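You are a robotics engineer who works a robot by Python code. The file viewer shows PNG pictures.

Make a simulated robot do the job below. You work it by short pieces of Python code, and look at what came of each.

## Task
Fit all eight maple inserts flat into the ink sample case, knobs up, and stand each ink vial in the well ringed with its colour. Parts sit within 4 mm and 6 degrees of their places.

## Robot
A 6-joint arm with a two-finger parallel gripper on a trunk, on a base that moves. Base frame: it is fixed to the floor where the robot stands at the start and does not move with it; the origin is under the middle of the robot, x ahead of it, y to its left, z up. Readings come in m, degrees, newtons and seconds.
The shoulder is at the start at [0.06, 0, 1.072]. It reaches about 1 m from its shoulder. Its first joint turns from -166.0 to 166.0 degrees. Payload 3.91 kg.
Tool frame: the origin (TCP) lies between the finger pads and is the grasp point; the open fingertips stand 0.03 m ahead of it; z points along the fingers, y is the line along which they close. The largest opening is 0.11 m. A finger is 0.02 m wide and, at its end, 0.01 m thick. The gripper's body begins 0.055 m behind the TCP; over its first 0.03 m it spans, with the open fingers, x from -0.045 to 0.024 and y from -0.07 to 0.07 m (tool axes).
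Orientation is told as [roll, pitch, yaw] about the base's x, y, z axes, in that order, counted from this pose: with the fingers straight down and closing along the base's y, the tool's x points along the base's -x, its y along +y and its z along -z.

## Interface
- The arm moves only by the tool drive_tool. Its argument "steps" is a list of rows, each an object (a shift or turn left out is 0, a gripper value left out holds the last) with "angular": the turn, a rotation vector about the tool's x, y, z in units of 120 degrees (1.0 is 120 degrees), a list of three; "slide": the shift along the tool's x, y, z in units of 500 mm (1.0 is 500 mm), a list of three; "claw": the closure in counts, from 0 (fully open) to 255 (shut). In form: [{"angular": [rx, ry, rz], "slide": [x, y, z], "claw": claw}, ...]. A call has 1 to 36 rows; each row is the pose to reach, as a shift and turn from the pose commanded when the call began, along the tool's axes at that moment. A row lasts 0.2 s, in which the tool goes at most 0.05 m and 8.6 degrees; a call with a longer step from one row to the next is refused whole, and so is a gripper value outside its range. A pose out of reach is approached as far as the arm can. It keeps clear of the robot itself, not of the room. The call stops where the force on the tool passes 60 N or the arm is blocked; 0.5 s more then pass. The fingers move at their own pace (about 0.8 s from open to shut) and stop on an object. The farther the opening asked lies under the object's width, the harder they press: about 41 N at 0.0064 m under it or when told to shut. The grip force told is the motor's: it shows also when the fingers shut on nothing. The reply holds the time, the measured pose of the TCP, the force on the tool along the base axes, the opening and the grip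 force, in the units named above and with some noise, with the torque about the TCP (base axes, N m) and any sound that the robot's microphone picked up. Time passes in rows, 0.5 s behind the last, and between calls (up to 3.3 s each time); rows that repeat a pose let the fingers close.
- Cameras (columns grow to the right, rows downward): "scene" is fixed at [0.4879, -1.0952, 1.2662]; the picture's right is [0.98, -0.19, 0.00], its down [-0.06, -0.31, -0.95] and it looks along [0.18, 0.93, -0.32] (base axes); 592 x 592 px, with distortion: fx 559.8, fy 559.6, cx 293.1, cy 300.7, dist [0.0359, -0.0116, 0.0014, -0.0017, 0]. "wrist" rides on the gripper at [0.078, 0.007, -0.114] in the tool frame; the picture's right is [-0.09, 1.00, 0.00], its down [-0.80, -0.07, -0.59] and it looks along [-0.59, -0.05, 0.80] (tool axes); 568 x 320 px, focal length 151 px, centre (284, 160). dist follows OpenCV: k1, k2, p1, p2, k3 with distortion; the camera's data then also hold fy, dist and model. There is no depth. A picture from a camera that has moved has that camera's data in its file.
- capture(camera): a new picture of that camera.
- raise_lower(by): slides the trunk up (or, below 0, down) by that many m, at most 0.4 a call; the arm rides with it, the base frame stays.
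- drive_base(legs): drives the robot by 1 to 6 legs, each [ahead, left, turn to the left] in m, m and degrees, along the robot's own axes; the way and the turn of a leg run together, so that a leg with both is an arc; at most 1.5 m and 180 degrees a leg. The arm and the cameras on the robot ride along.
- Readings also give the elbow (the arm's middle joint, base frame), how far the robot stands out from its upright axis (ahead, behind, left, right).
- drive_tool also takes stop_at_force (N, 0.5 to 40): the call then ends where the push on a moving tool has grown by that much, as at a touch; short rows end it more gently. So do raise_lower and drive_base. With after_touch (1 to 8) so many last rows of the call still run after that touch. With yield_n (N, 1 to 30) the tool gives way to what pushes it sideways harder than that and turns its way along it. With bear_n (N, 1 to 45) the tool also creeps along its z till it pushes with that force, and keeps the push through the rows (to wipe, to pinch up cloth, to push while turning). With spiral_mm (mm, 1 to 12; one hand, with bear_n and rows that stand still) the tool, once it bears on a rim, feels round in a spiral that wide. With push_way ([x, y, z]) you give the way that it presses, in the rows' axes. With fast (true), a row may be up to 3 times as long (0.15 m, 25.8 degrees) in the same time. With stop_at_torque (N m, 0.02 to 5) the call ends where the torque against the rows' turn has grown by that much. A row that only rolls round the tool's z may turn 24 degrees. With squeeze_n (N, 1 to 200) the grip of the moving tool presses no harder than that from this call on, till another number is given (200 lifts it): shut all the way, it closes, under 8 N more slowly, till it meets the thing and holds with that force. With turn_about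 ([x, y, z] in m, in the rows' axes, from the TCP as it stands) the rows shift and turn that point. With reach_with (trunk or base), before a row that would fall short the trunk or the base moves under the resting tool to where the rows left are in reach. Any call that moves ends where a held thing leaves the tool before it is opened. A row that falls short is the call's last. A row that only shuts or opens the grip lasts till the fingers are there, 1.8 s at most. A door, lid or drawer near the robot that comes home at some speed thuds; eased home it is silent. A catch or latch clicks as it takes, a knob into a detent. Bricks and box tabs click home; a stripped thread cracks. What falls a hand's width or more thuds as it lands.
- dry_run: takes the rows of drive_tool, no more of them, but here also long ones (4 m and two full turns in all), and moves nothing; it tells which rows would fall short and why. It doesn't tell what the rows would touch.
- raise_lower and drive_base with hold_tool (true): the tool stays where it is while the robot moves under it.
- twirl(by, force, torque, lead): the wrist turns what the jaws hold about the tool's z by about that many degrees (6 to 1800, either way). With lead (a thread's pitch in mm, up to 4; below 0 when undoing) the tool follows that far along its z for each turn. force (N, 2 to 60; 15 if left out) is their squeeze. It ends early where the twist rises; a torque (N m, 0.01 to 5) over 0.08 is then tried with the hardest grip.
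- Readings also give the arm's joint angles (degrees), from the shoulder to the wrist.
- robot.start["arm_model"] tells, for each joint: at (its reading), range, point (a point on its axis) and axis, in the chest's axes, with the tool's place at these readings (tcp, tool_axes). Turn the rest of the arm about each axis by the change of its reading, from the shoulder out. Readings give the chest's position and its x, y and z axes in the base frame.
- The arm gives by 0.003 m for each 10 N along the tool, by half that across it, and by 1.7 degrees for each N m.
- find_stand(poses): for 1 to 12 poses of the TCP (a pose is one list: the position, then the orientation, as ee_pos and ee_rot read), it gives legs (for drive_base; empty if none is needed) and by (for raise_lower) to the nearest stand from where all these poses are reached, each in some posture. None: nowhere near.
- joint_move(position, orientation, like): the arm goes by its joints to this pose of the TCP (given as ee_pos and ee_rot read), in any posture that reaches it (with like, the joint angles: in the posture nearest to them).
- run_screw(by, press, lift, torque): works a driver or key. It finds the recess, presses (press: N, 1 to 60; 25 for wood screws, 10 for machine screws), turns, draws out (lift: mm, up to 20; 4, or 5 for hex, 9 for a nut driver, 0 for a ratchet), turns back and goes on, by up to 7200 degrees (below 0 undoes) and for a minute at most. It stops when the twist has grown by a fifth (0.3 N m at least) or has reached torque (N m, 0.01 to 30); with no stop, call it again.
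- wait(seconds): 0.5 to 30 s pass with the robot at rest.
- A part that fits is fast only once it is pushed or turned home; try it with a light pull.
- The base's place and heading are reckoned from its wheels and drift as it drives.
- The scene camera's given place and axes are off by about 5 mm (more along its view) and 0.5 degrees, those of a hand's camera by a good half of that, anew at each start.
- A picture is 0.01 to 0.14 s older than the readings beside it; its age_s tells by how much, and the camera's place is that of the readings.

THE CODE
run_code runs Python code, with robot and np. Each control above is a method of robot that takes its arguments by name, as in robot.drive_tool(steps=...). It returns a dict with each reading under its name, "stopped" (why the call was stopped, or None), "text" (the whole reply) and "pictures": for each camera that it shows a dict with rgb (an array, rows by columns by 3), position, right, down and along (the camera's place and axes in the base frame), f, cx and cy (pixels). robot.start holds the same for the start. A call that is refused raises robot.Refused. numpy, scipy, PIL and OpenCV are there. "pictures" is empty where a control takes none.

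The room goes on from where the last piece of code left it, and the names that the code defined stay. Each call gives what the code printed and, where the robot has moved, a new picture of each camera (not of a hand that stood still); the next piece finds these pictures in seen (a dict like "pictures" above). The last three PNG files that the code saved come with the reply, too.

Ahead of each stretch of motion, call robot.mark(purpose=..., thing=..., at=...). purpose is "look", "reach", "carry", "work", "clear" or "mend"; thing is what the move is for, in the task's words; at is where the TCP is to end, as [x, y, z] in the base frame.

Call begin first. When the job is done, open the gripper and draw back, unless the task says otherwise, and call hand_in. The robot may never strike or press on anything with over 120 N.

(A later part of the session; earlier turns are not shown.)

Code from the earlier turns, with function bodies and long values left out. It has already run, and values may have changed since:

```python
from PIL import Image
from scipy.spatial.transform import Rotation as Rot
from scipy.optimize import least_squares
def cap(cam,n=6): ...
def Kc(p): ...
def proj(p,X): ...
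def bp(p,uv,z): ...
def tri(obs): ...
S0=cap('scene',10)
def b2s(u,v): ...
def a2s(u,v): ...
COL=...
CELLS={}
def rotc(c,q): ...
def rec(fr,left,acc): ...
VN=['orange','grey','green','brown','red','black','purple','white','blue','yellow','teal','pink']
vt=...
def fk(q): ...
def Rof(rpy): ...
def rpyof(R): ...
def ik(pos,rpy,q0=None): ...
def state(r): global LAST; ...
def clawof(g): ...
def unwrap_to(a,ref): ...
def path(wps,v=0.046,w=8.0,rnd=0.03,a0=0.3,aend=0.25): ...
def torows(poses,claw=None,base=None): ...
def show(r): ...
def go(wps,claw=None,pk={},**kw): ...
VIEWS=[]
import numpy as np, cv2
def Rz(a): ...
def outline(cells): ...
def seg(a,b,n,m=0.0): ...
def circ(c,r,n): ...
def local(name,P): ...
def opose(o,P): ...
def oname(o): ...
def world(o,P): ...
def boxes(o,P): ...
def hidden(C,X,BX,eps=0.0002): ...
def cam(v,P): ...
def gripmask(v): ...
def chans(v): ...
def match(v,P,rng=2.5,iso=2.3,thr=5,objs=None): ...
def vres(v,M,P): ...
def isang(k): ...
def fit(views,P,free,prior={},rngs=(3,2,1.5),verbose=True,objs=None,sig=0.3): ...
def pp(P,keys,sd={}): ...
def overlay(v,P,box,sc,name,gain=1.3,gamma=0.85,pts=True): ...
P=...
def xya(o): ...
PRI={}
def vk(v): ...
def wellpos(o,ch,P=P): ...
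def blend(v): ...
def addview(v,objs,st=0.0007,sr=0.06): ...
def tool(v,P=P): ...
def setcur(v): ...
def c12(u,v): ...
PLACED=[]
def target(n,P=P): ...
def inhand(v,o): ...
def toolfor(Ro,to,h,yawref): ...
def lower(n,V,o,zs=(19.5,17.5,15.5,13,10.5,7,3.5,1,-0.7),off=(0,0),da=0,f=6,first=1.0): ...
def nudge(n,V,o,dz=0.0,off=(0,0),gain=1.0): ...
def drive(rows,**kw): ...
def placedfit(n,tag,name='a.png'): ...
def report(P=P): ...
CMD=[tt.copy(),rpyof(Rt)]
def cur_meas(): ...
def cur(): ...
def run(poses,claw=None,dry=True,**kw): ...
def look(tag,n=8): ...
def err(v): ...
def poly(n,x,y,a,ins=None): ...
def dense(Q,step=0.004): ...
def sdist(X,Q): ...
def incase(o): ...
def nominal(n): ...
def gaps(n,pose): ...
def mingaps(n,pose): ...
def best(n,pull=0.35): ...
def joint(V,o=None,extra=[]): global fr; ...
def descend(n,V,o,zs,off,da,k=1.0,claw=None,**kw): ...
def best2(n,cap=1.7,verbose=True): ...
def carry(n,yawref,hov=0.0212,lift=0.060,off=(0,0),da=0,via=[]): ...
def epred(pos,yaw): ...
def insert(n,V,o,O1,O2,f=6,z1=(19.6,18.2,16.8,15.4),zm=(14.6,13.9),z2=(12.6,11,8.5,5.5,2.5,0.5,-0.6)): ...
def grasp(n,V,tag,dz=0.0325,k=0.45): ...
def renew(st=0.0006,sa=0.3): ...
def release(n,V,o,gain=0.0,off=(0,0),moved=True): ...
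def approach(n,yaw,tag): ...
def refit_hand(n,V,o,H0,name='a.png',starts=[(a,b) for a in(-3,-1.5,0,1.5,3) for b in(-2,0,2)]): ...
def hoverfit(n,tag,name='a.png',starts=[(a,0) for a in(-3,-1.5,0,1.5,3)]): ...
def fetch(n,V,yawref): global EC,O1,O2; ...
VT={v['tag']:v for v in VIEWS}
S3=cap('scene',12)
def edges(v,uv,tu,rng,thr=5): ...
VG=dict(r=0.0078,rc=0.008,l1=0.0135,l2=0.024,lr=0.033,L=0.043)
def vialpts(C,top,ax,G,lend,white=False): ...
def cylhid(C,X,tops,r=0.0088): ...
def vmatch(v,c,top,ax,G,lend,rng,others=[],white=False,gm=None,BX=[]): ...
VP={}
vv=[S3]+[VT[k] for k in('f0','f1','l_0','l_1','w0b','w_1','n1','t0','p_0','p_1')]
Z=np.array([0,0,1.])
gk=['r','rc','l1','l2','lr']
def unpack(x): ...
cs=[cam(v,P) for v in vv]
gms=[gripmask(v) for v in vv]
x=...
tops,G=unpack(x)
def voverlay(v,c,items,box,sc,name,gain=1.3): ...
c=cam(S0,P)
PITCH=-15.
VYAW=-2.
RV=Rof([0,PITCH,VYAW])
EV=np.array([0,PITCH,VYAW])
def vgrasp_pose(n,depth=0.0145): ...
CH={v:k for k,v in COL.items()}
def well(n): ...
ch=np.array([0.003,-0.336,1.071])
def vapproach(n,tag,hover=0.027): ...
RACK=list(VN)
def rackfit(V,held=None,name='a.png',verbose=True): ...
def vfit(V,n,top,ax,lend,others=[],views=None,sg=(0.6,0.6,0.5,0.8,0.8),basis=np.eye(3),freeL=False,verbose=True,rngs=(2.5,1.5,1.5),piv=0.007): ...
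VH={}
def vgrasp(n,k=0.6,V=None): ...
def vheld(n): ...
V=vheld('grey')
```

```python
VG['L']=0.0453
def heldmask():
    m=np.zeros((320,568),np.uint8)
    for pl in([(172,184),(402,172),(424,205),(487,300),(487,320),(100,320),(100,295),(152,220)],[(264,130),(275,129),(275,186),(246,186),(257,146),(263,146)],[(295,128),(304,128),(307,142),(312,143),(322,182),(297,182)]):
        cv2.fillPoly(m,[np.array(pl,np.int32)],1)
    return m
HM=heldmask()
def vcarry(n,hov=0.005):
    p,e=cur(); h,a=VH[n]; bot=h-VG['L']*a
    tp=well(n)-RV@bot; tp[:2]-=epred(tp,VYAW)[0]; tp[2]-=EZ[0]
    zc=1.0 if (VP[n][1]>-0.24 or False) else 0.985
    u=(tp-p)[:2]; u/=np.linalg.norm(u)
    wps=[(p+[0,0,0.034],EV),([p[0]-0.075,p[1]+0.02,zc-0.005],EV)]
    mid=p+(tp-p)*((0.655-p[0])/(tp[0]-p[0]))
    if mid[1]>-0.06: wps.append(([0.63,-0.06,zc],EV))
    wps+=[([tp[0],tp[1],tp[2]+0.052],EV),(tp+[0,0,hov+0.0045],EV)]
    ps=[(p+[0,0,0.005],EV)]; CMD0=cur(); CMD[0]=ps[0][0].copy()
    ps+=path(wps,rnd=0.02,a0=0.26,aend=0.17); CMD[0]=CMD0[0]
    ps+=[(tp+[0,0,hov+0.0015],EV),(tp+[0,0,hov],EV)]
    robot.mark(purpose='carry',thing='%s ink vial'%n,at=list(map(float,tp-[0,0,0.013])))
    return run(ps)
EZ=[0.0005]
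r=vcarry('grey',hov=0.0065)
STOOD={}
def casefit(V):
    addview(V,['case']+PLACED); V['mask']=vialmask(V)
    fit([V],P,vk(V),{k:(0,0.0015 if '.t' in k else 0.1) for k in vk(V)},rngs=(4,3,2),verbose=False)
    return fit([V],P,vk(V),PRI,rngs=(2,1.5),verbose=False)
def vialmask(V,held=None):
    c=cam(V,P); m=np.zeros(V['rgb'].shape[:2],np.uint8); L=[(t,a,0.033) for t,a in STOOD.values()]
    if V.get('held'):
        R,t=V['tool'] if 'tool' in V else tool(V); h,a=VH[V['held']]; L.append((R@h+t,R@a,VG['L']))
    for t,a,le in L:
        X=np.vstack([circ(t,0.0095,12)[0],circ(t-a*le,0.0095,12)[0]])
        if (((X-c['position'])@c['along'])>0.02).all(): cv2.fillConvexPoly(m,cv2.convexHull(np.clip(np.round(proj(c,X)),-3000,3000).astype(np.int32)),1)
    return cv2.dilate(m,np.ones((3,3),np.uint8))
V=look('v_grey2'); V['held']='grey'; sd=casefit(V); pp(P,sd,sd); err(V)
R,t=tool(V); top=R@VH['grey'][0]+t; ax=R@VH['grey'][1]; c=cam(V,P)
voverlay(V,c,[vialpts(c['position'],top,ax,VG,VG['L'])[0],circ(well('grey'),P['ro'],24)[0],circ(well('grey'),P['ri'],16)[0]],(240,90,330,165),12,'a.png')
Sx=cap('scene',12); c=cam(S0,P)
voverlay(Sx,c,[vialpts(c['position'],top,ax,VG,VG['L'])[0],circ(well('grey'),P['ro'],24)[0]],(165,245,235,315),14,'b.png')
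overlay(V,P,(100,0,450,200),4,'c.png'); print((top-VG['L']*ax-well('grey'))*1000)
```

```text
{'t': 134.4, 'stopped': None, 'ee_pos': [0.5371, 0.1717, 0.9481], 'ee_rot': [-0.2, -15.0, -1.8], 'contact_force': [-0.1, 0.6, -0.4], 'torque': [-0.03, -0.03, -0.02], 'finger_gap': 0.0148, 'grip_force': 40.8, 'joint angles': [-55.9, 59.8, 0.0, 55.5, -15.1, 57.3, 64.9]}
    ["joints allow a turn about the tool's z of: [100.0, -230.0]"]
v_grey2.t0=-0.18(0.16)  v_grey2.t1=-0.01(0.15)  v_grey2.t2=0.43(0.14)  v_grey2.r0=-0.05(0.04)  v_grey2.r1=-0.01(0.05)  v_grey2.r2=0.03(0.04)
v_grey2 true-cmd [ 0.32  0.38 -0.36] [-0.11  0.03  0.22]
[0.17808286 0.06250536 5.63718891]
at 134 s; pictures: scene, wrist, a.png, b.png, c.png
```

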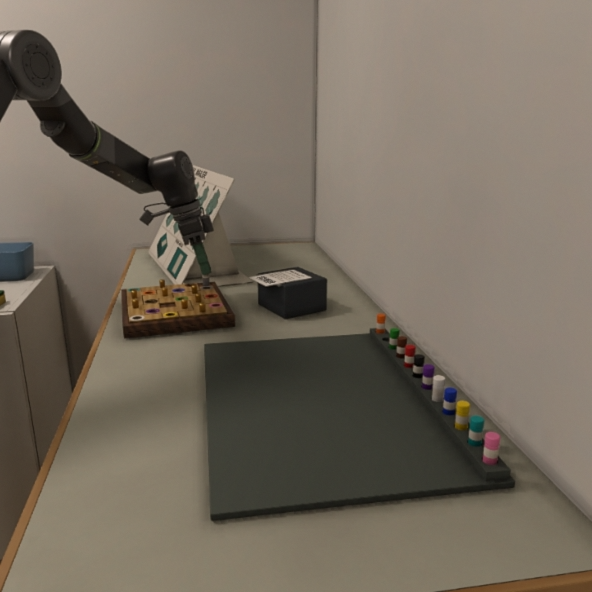

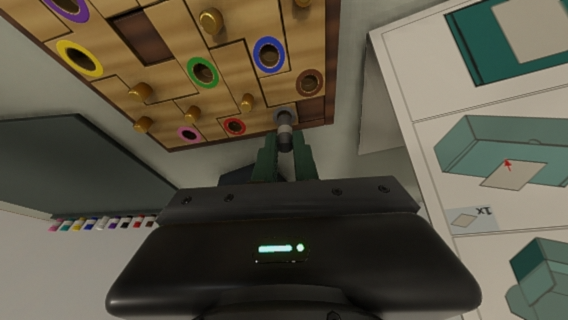

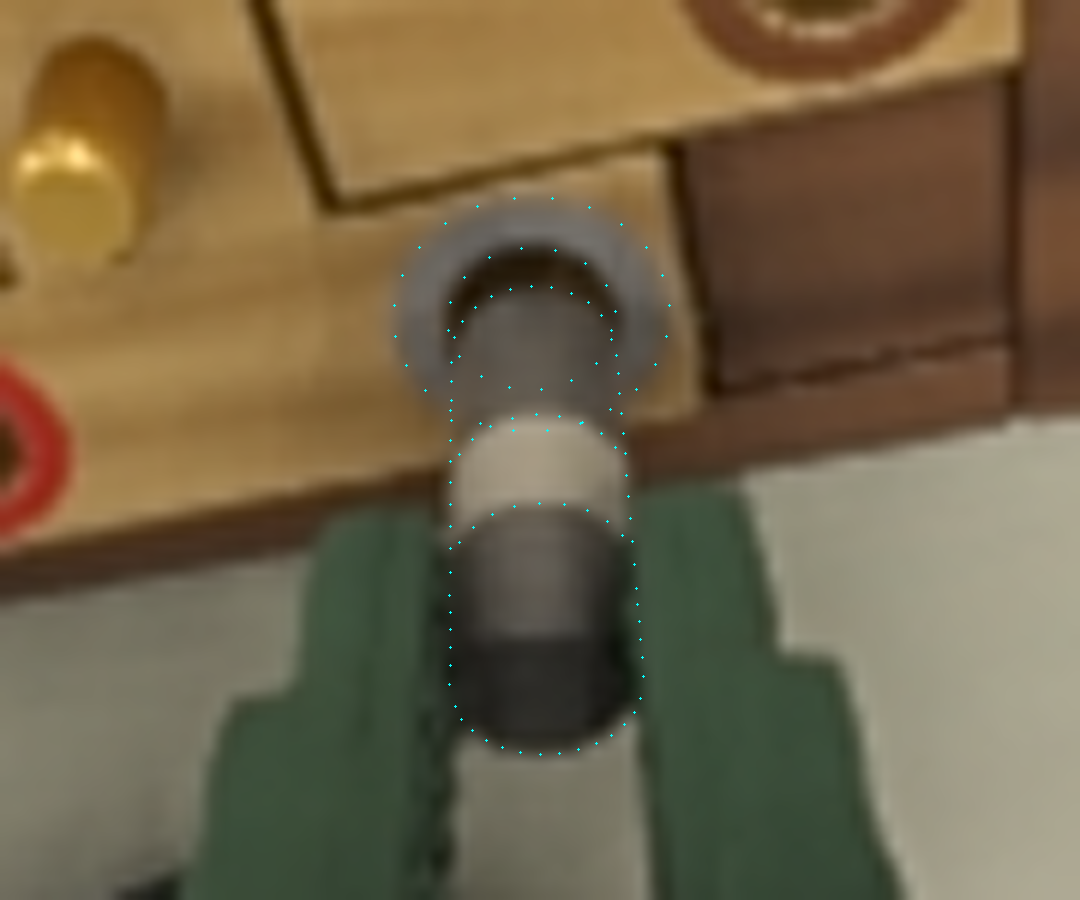

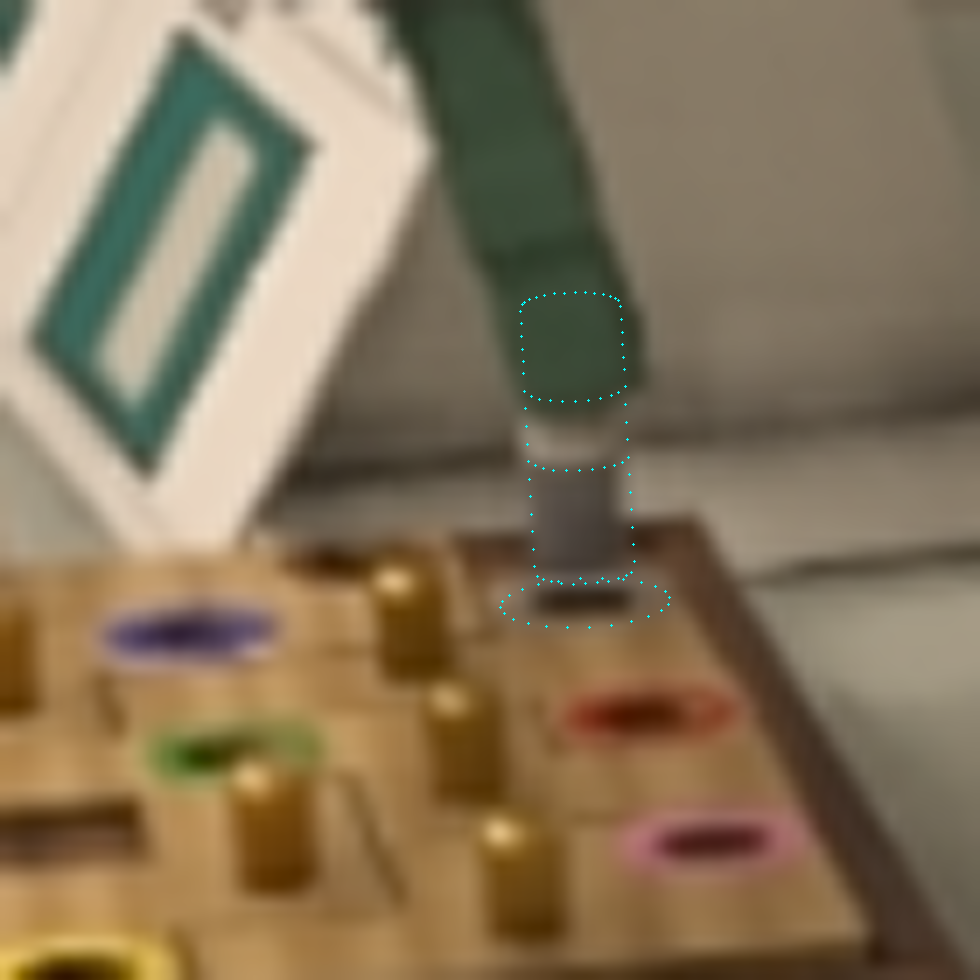

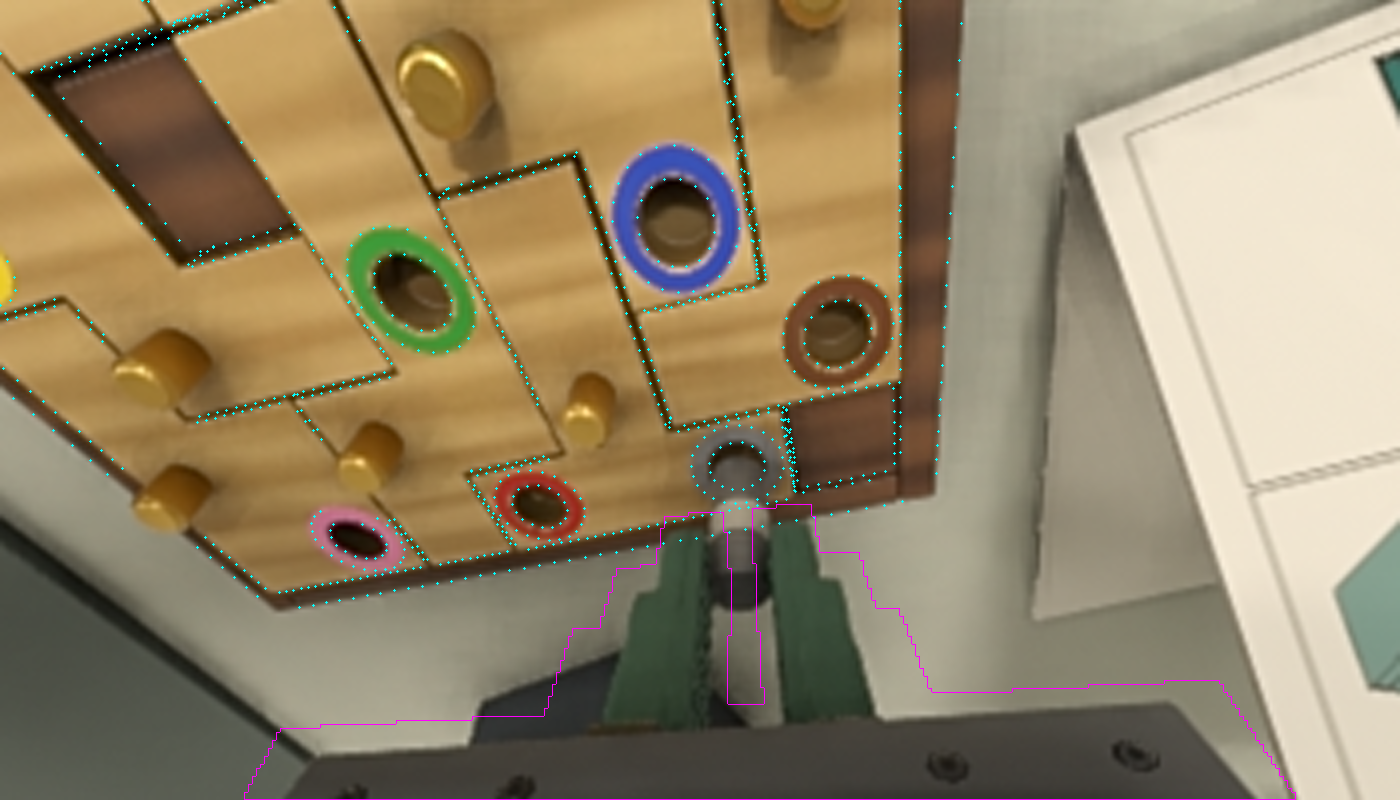

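```python
def ringfit(V,n,verbose=True):
    c=cam(V,P); w0=well(n); gm=V['mask']|HM if V.get('held') else V['mask']|gripmask(V); x=np.zeros(2)
    def pts(x):
        a,b=circ(w0+np.r_[x,0]*.001,P['ro'],48),circ(w0+np.r_[x,0]*.001,P['ri'],32); return np.vstack([a[0],b[0]]),np.vstack([a[1],b[1]])
    BX=[b for o in PLACED for b in boxes(o,P)[-1:]]
    for rng in(2,1.5):
        X,T=pts(x); uv=proj(c,X); tu=proj(c,X+T*1e-4)-uv; tu/=np.linalg.norm(tu,axis=1)[:,None]
        ok=(gm[np.round(uv[:,1]).astype(int),np.round(uv[:,0]).astype(int)]==0)&~hidden(c['position'],X,BX)
        m,nr,w=edges(V,uv[ok],tu[ok],rng); w=w*np.r_[np.ones(48),0.5*np.ones(32)][ok]
        def f(x):
            r0=((proj(c,pts(x)[0][ok])-m)*nr).sum(1); return np.r_[w*np.sign(r0)*np.sqrt(np.log1p((r0/0.35)**2))*0.6,x/0.3]
        oo=least_squares(f,x); x=oo.x
    if verbose: print('ring shift',x.round(2),ok.sum())
    return w0+np.r_[x,0]*.001
def vhover(n,tag,V=None,name='a.png'):
    if V is None: V=look(tag); V['held']=n; casefit(V)
    err(V); R,t=tool(V); top=R@VH[n][0]+t; ax=R@VH[n][1]; c=cam(V,P); w=ringfit(V,n)
    hgt=(top-VG['L']*ax-w)[2]; lend=VG['L']+min(0,hgt)
    top,ax,_=vfit(V,n,top,ax,lend,views=[(V,c,HM,[])],sg=(0.25,0.3,0.3,0.6,0.6))
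    bot=top-VG['L']*ax; print('foot - well mm',((bot-w)*1000).round(2),'lean deg',np.degrees(ax[:2]).round(2))
    voverlay(V,c,[vialpts(c['position'],top,ax,VG,lend)[0],circ(w,P['ro'],24)[0],circ(w,P['ri'],16)[0]],(235,85,335,165),9,name)
    return V,bot,w
VB=np.zeros(2); DEPTH=[0.014]
def vinsert(n,V,bot,w,zs=None,f=4):
    d,de=err(V); ep,_=epred(CMD[0],CMD[1][2]); tgt=CMD[0]+(w-bot)+np.r_[d[:2]-ep+VB,0]; h=(bot-w)[2]*1000
    zs=zs or [z for z in(3.6,2.0,0.6,-0.8,-2.6) if z<h-0.5]+[-6,-9.5,-12.2,-DEPTH[0]*1000]
    print('step',((tgt-CMD[0])*1000).round(2),'steady miss',(ep*1000).round(2))
    robot.mark(purpose='carry',thing='%s ink vial'%n,at=list(map(float,tgt-[0,0,DEPTH[0]])))
    return run([(tgt+[0,0,z/1000],EV) for z in zs],dry=False,stop_at_force=f)
V,bot,w=vhover('grey',None,V)
r=vinsert('grey',V,bot,w)
V,bot,w=vhover('grey','v_grey3')
```

```text
v_grey2 true-cmd [ 0.32  0.38 -0.36] [-0.11  0.03  0.22]
ring shift [-0.1  -0.04] 42
grey shift/tilt/dL [ 0.02 -0.27 -0.04  0.53 -0.59 -0.  ] sd [0.19 0.12 0.21 0.4  0.38 0.01] [77]
foot - well mm [0.69 0.19 5.6 ] lean deg [-0.64 -0.3 ]
v_grey2 true-cmd [ 0.32  0.38 -0.36] [-0.11  0.03  0.22]
step [-0.57 -0.1  -5.6 ] steady miss [0.2  0.29]
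{'t': 136.7, 'stopped': None, 'ee_pos': [0.5355, 0.17, 0.9282], 'ee_rot': [-0.2, -15.0, -1.8], 'contact_force': [-0.9, -0.3, 0.0], 'torque': [0.03, -0.04, -0.03], 'finger_gap': 0.0148, 'grip_force': 40.7, 'joint angles': [-55.9, 61.1, 0.0, 56.3, -15.4, 55.3, 65.6]}
    ["joints allow a turn about the tool's z of: [100.0, -230.0]"]
v_grey3 true-cmd [-0.11 -0.08  0.33] [-0.11  0.02  0.2 ]
ring shift [-0.01  0.1 ] 13
grey shift/tilt/dL [-0.01 -0.25 -0.05  0.29 -0.14  0.  ] sd [0.19 0.13 0.21 0.47 0.53 0.01] [77]
foot - well mm [ -0.71  -0.65 -13.32] lean deg [-0.21 -0.06]
at 137 s; pictures: scene, wrist, a.png
```

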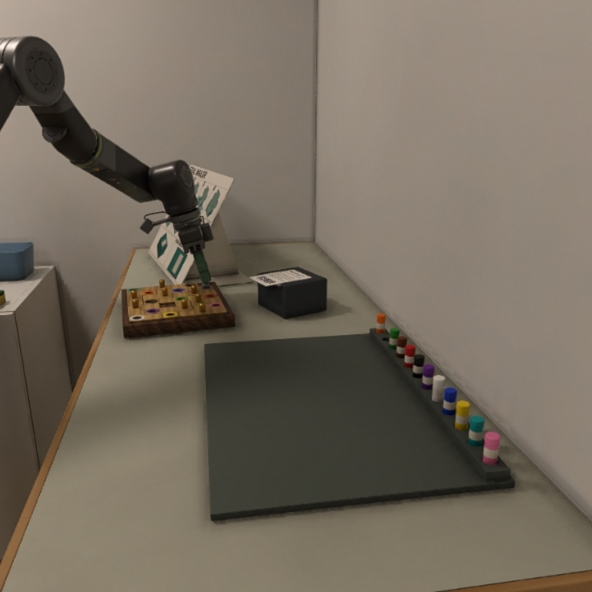

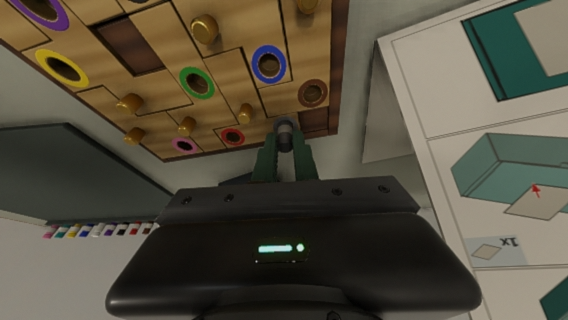

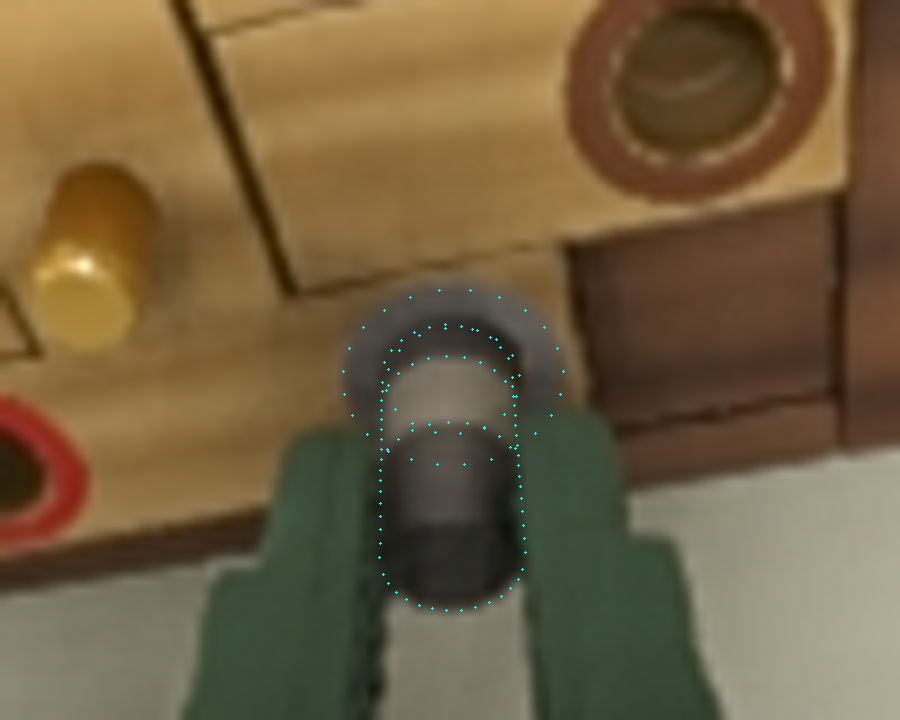

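```python
p,e=cur()
robot.mark(purpose='work',thing='grey ink vial',at=list(map(float,p-[0,0,0.002])))
r=run([(p+[0.0003,0.0003,-0.001],e),(p+[0.0003,0.0003,-0.002],e)],dry=False)
ex=renew()
V=look('v_grey4'); V['held']='grey'; casefit(V); fit([V],P,vk(V)+ex,PRI,rngs=(2,1.5),verbose=False); report()
V,bot,w=vhover('grey',None,V)
```

```text
{'t': 137.1, 'stopped': None, 'ee_pos': [0.5372, 0.1721, 0.928], 'ee_rot': [-0.1, -15.1, -1.8], 'contact_force': [0.1, 0.1, 2.0], 'torque': [0.02, -0.06, -0.03], 'finger_gap': 0.0148, 'grip_force': 40.8, 'joint angles': [-55.9, 61.3, 0.0, 56.1, -15.5, 55.3, 65.7]}
    ["joints allow a turn about the tool's z of: [100.0, -230.0]"]
N [ 0.67 -0.72] 0.20 | T [-0.03 -0.76] 1.03 | F [ 0.1  -0.04] -0.04 | W [ 0.11 -0.3 ] 0.07 | P [ 0.04 -0.84] -0.37 | U [-0.12 -0.37] 0.32 | Y [-0.63 -0.04] -0.34 | L [-0.63  0.26] 0.06 | 
v_grey4 true-cmd [0.56 0.43 1.52] [-0.08 -0.01  0.22]
ring shift [-0.    0.05] 13
grey shift/tilt/dL [-0.01 -0.25 -0.05  0.42 -0.16  0.  ] sd [0.19 0.13 0.21 0.49 0.52 0.01] [77]
foot - well mm [  0.75   0.51 -14.13] lean deg [-0.25 -0.22]
at 137 s; pictures: scene, wrist, a.png
```

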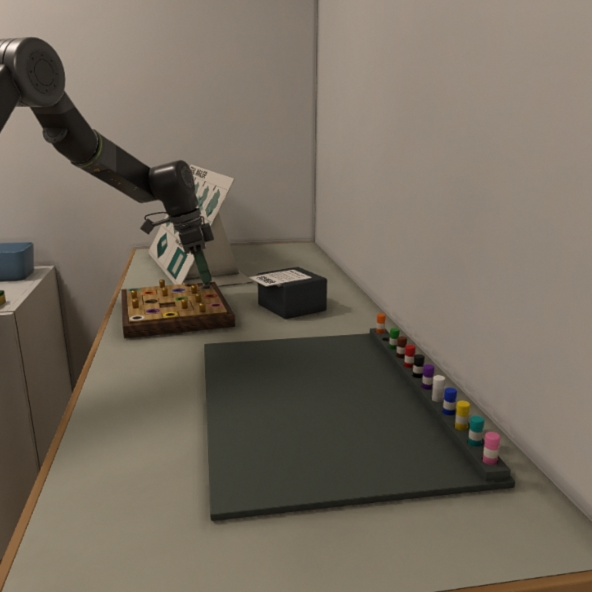

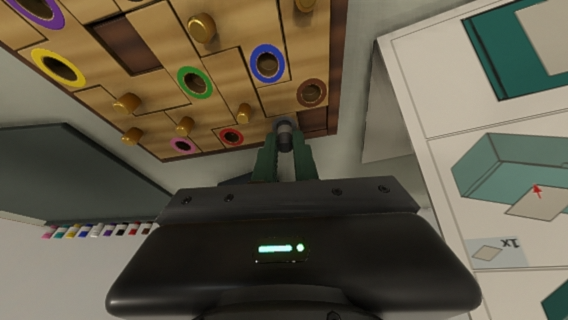

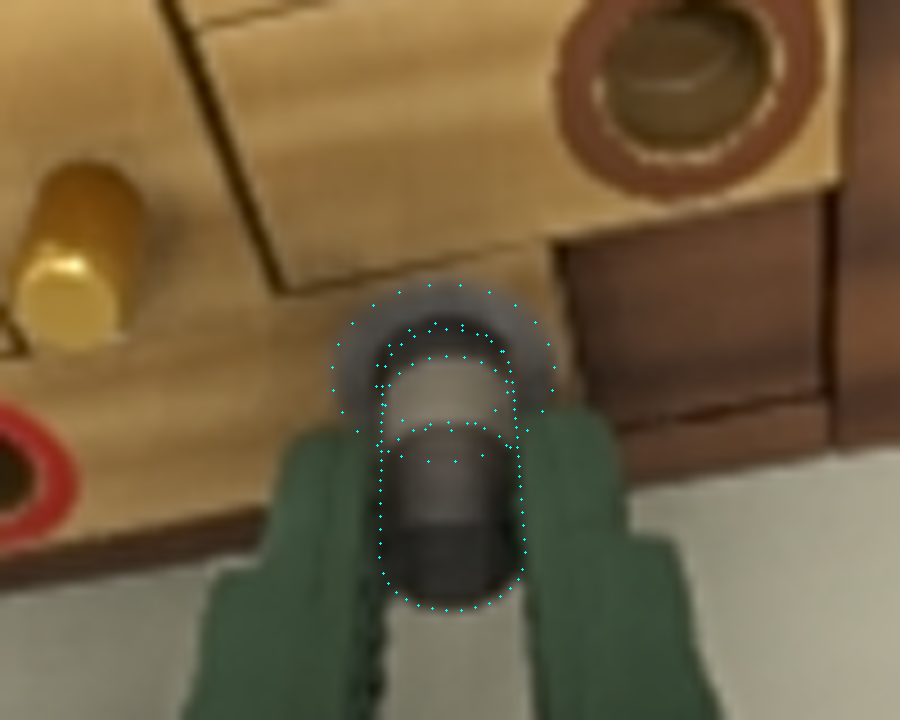

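```python
DEPTH[0]=0.0147; RZ=[0.0015]
VT={v['tag']:v for v in VIEWS}; VT['v_grey4']['noerr']=False
def vnext(prev,n):
    p,e=cur(); g=vgrasp_pose(n); g[:2]-=epred(g,VYAW)[0]; g[2]-=RZ[0]
    robot.mark(purpose='clear',thing='%s ink vial'%prev,at=list(map(float,p+[0,0,0.03])))
    run([(p,e)],[clawof(0.028)],dry=False)
    STOOD[prev]=(well(prev)+[0,0,VG['L']-0.0141],Z.copy()); RACK.remove(prev)
    wps=[([p[0],p[1],0.978],EV)]
    mid=p+(g-p)*((0.655-p[0])/(g[0]-p[0]))
    if mid[1]>-0.06: wps.append(([0.63,-0.06,0.98],EV))
    wps+=[(g+[-0.008,0,0.05],EV),(g+[0,0,0.018],EV)]
    ps=path(wps,rnd=0.022,a0=0.26,aend=0.2)+[(g+[0,0,z],EV) for z in(0.010,0.004,0.001,0)]
    robot.mark(purpose='reach',thing='%s ink vial'%n,at=list(map(float,g)))
    r=run(ps+[ps[-1]],[None]*len(ps)+[255],)
    assert not r['stopped'] and 0.0135<r['finger_gap']<0.017
    return vheld(n)
def vheld(n):
    V=look('v_%s1'%n); addview(V,[]); rackfit(V,n,'b.png'); d,_=err(V); R,t=tool(V); c=cam(V,P); RZ[0]=0.7*RZ[0]+0.3*d[2]
    top,ax,_=vfit(V,n,VP[n],Z,VG['lr'],views=[(V,c,HM,[])],sg=(0.4,0.8,0.1,0.5,0.5)); VH[n]=(R.T@(top-t),R.T@ax); print('in hand',(VH[n][0]*1000).round(2),VH[n][1].round(4))
    voverlay(V,c,[vialpts(c['position'],top,ax,VG,VG['lr'])[0]],(200,100,370,180),6,'b.png'); return V
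def vfetch(prev,n):
    V=vnext(prev,n); r=vcarry(n); assert not r['stopped']
    V=look('v_%s2'%n); V['held']=n; casefit(V)
    ex=sum([xya(o) for o in PLACED],[]); fit([V],P,vk(V)+ex,PRI,rngs=(1.5,),verbose=False)
    for k in ex: PRI[k]=(P[k],0.25 if k.endswith('.a') else 0.0004)
    report(); return vhover(n,None,V)
V,bot,w=vfetch('grey','red')
```

```text
{'t': 137.9, 'stopped': None, 'ee_pos': [0.5361, 0.1727, 0.9266], 'ee_rot': [-0.2, -15.1, -1.8], 'contact_force': [-0.2, 0.0, 0.4], 'torque': [0.01, 0.02, -0.01], 'finger_gap': 0.0279, 'grip_force': 0.1, 'joint angles': [-56.0, 61.4, 0.0, 56.2, -15.6, 55.2, 65.8]}
    ['mean force: [0.33, -0.22, 1.22]', "joints allow a turn about the tool's z of: [100.0, -230.0]"]
{'t': 143.3, 'stopped': None, 'ee_pos': [0.8376, -0.2966, 0.918], 'ee_rot': [-0.2, -15.0, -1.8], 'contact_force': [-1.2, 0.1, 0.1], 'torque': [0.01, 0.03, 0.01], 'finger_gap': 0.0149, 'grip_force': 41.5, 'joint angles': [-8.6, 70.2, 0.0, 36.1, -3.2, 58.8, 11.6]}
    ["joints allow a turn about the tool's z of: [160.0, -180.0]"]
v_red1.t0=-0.29(0.13)  v_red1.t1=-0.91(0.14)  v_red1.t2=0.15(0.13)  v_red1.r0=0.08(0.03)  v_red1.r1=-0.00(0.06)  v_red1.r2=-0.04(0.02)
v_red1 true-cmd [0.07 0.06 0.47] [-0.09  0.05  0.13]
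red shift/tilt/dL [ 0.02 -0.53 -0.02  0.17  0.05  0.  ] sd [0.16 0.12 0.1  0.4  0.44 0.01] [77]
in hand [-2.63 -0.39 14.64] [-0.2591 -0.0044 -0.9659]
{'t': 147.6, 'stopped': None, 'ee_pos': [0.5412, 0.1079, 0.9448], 'ee_rot': [-0.2, -15.0, -1.8], 'contact_force': [-0.9, 0.3, 0.7], 'torque': [-0.01, 0.0, 0.01], 'finger_gap': 0.0149, 'grip_force': 41.5, 'joint angles': [-52.2, 55.0, 0.0, 66.5, -15.8, 50.5, 63.1]}
    ["joints allow a turn about the tool's z of: [110.0, -230.0]"]
N [ 0.69 -0.56] 0.20 | T [-0.27 -0.55] 1.10 | F [-0.02 -0.03] -0.12 | W [ 0.11 -0.14] 0.08 | P [ 0.04 -0.73] -0.35 | U [-0.12 -0.37] 0.32 | Y [-0.63 -0.04] -0.34 | L [-0.64  0.31] 0.14 | 
v_red2 true-cmd [-0.76  0.37 -0.39] [-0.13  0.03  0.23]
ring shift [0.26 0.12] 33
red shift/tilt/dL [ 0.1   0.04 -0.05  0.27 -0.13 -0.  ] sd [0.19 0.12 0.2  0.45 0.52 0.01] [77]
foot - well mm [-0.8  -0.05  4.05] lean deg [-0.09 -0.39]
at 148 s; pictures: scene, wrist, b.png, a.png
```

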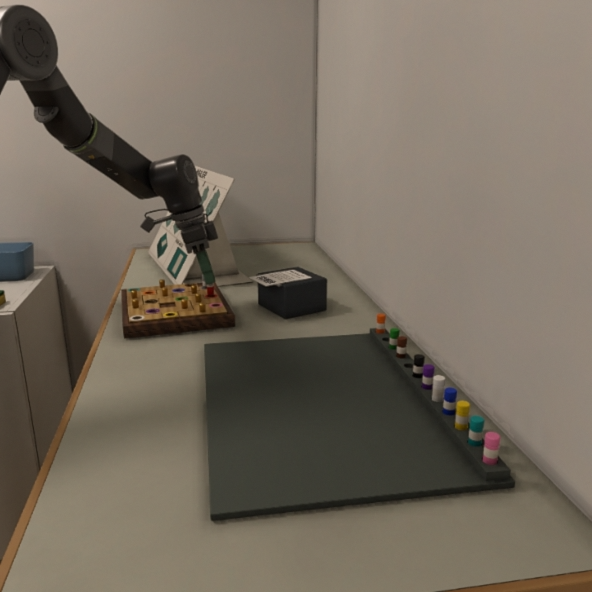

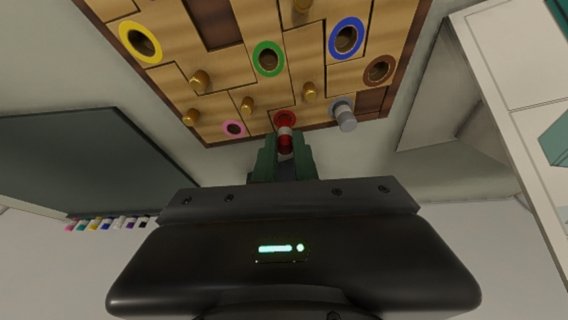

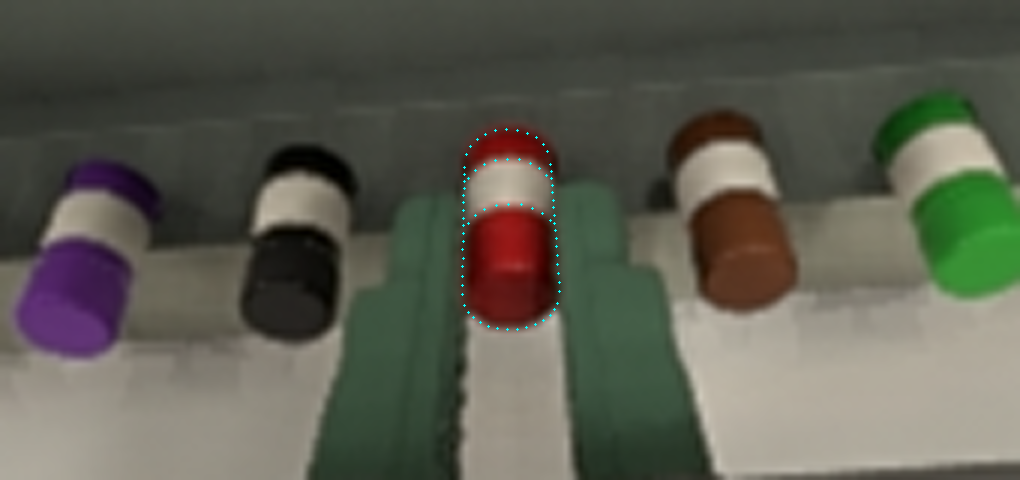

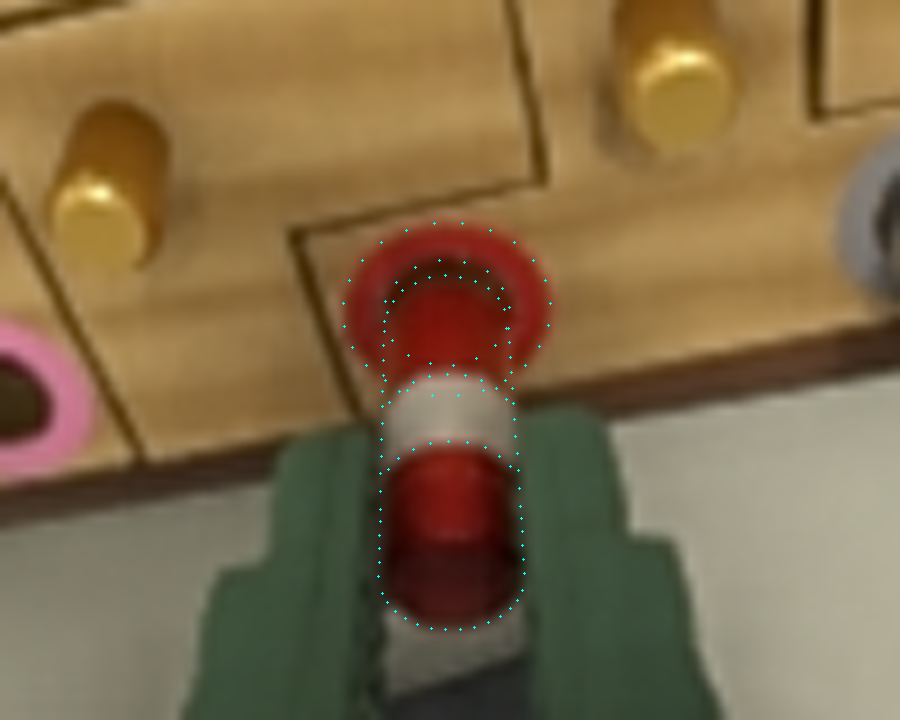

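```python
EZ[0]=-0.0002
def vhover(n,tag,V=None,name='a.png'):
    if V is None: V=look(tag); V['held']=n; casefit(V)
    err(V); R,t=tool(V); top=R@VH[n][0]+t; ax=R@VH[n][1]; c=cam(V,P); w=ringfit(V,n)
    hgt=(top-VG['L']*ax-w)[2]; lend=VG['L']+min(-0.0007,hgt)
    top,ax,_=vfit(V,n,top,ax,lend,views=[(V,c,HM,[])],sg=(0.25,0.3,0.3,0.4,0.4))
    bot=top-VG['L']*ax; print('foot - well mm',((bot-w)*1000).round(2),'lean deg',np.degrees(ax[:2]).round(2))
    voverlay(V,c,[vialpts(c['position'],top,ax,VG,lend)[0],circ(w,P['ro'],24)[0],circ(w,P['ri'],16)[0]],(235,85,335,165),7,name)
    return V,bot,w
def vplace(n,V,bot,w):
    r=vinsert(n,V,bot,w)
    V,bot,w=vhover(n,'v_%s3'%n,name='c.png')
    V['noerr']=True
    ok=(not r['stopped']) and (bot-w)[2]<-0.013
    print('SEATED' if ok else 'NOT SEATED'); return ok,V,bot,w
ok,V,bot,w=vplace('red',V,bot,w)
```

```text
v_red2 true-cmd [-0.76  0.37 -0.39] [-0.13  0.03  0.23]
step [ 0.23  0.17 -4.05] steady miss [-0.19  0.25]
{'t': 149.5, 'stopped': None, 'ee_pos': [0.5428, 0.109, 0.9266], 'ee_rot': [-0.2, -15.0, -1.8], 'contact_force': [-1.1, -0.2, 2.1], 'torque': [0.01, 0.0, 0.0], 'finger_gap': 0.0149, 'grip_force': 41.3, 'joint angles': [-52.1, 56.6, 0.0, 66.7, -16.2, 48.8, 63.6]}
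    ["joints allow a turn about the tool's z of: [100.0, -230.0]"]
v_red3 true-cmd [0.31 0.64 0.85] [-0.12 -0.01  0.27]
ring shift [ 0.07 -0.  ] 11
red shift/tilt/dL [ 0.06  0.06 -0.07  0.19  0.    0.  ] sd [0.19 0.12 0.2  0.36 0.38 0.01] [77]
foot - well mm [  0.62   0.5  -13.47] lean deg [ 0.   -0.33]
SEATED
at 150 s; pictures: scene, wrist, c.png
```

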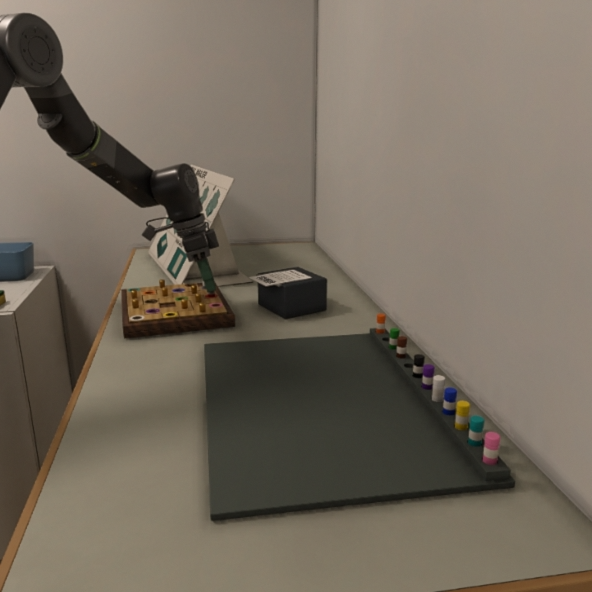

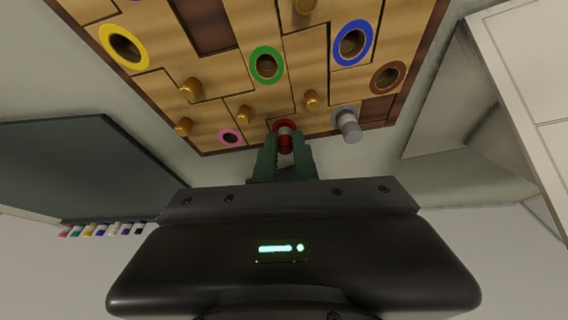

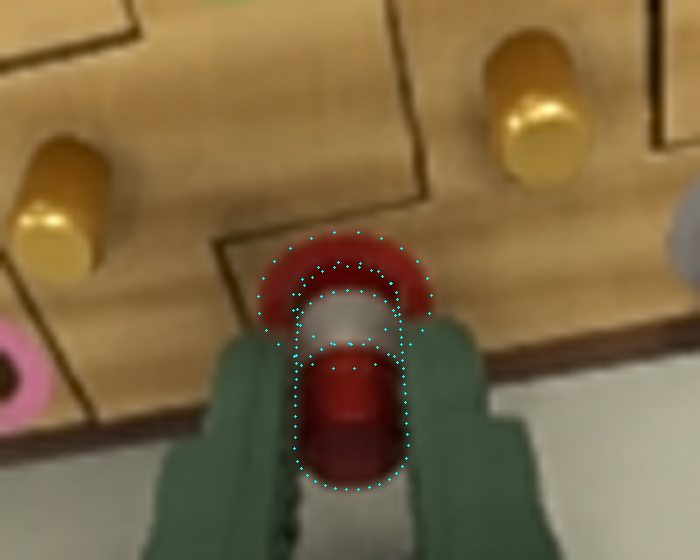

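```python
def vdo(prev,n):
    V,bot,w=vfetch(prev,n); d=(bot-w)*1000
    assert np.hypot(d[0],d[1])<2.5 and 2.5<d[2]<7.5,d
    return vplace(n,V,bot,w)
ok,V,bot,w=vdo('red','pink')
```

```text
{'t': 150.3, 'stopped': None, 'ee_pos': [0.5428, 0.109, 0.9256], 'ee_rot': [-0.2, -15.0, -1.8], 'contact_force': [0.1, -0.4, 1.3], 'torque': [-0.01, -0.02, 0.02], 'finger_gap': 0.0279, 'grip_force': 0.0, 'joint angles': [-52.1, 56.7, 0.0, 66.7, -16.2, 48.8, 63.7]}
    ['mean force: [-0.07, 0.02, 1.02]', "joints allow a turn about the tool's z of: [100.0, -230.0]"]
{'t': 156.8, 'stopped': None, 'ee_pos': [0.8288, -0.5625, 0.9206], 'ee_rot': [-0.1, -14.9, -1.8], 'contact_force': [1.1, 0.5, -1.1], 'torque': [-0.01, -0.03, 0.0], 'finger_gap': 0.0151, 'grip_force': 41.3, 'joint angles': [12.2, 74.0, 0.0, 26.4, 3.0, 64.8, -11.5]}
    ["joints allow a turn about the tool's z of: [180.0, -160.0]"]
v_pink1.t0=-0.64(0.22)  v_pink1.t1=-0.13(0.15)  v_pink1.t2=-0.32(0.23)  v_pink1.r0=0.03(0.04)  v_pink1.r1=0.01(0.06)  v_pink1.r2=-0.02(0.04)
v_pink1 true-cmd [0.83 0.51 1.34] [-0.02  0.17  0.17]
pink shift/tilt/dL [ 0.7  -0.14  0.04  0.3  -0.06  0.  ] sd [0.16 0.15 0.1  0.41 0.45 0.01] [77]
in hand [-2.4  -0.27 15.73] [-0.2551 -0.0056 -0.9669]
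{'t': 162.6, 'stopped': None, 'ee_pos': [0.5472, 0.0429, 0.947], 'ee_rot': [0.0, -15.0, -1.9], 'contact_force': [0.8, -0.8, 0.1], 'torque': [-0.04, -0.02, -0.03], 'finger_gap': 0.0151, 'grip_force': 40.7, 'joint angles': [-47.7, 50.5, 0.0, 75.6, -16.1, 45.0, 60.0]}
    ["joints allow a turn about the tool's z of: [110.0, -230.0]"]
N [ 0.69 -0.48] 0.18 | T [-0.29 -0.58] 1.26 | F [0.05 0.05] -0.10 | W [ 0.11 -0.07] 0.10 | P [-0.01 -0.58] -0.40 | U [-0.12 -0.37] 0.32 | Y [-0.63 -0.04] -0.34 | L [-0.73  0.36] 0.16 | 
v_pink2 true-cmd [-0.42 -0.01  0.95] [0.11 0.01 0.14]
ring shift [-0.09 -0.02] 40
pink shift/tilt/dL [ 0.11  0.15  0.11  0.16 -0.16 -0.  ] sd [0.19 0.12 0.21 0.31 0.3  0.01] [77]
foot - well mm [-0.17  0.2   6.26] lean deg [-0.39 -0.58]
v_pink2 true-cmd [-0.42 -0.01  0.95] [0.11 0.01 0.14]
step [-0.17 -0.25 -6.26] steady miss [-0.08  0.05]
{'t': 165.1, 'stopped': "stopped in row 9: the force on the tool changed by as much as was asked; the commanded pose now lies on the row's line, as far along as the tool got", 'ee_pos': [0.5482, 0.0424, 0.9285], 'ee_rot': [0.0, -15.1, -1.9], 'contact_force': [0.6, 0.0, 0.6], 'torque': [0.01, -0.06, 0.03], 'finger_gap': 0.0151, 'grip_force': 41.2, 'joint angles': [-47.7, 52.3, 0.0, 76.2, -16.9, 42.7, 61.0]}
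    ["joints allow a turn about the tool's z of: [110.0, -230.0]", "stopped in row 9: the force on the tool changed by as much as was asked; the commanded pose now lies on the row's line, as far along as the tool got"]
!! stopped, CMD reset
v_pink3 true-cmd [-0.36  0.64 -1.23] [0.06 0.05 0.02]
ring shift [-0.01  0.04] 10
pink shift/tilt/dL [0.06 0.12 0.12 0.02 0.03 0.  ] sd [0.19 0.13 0.21 0.37 0.38 0.01] [77]
foot - well mm [ -0.42  -0.17 -13.88] lean deg [-0.26 -0.39]
NOT SEATED
at 165 s; pictures: scene, wrist, b.png, a.png, c.png
```

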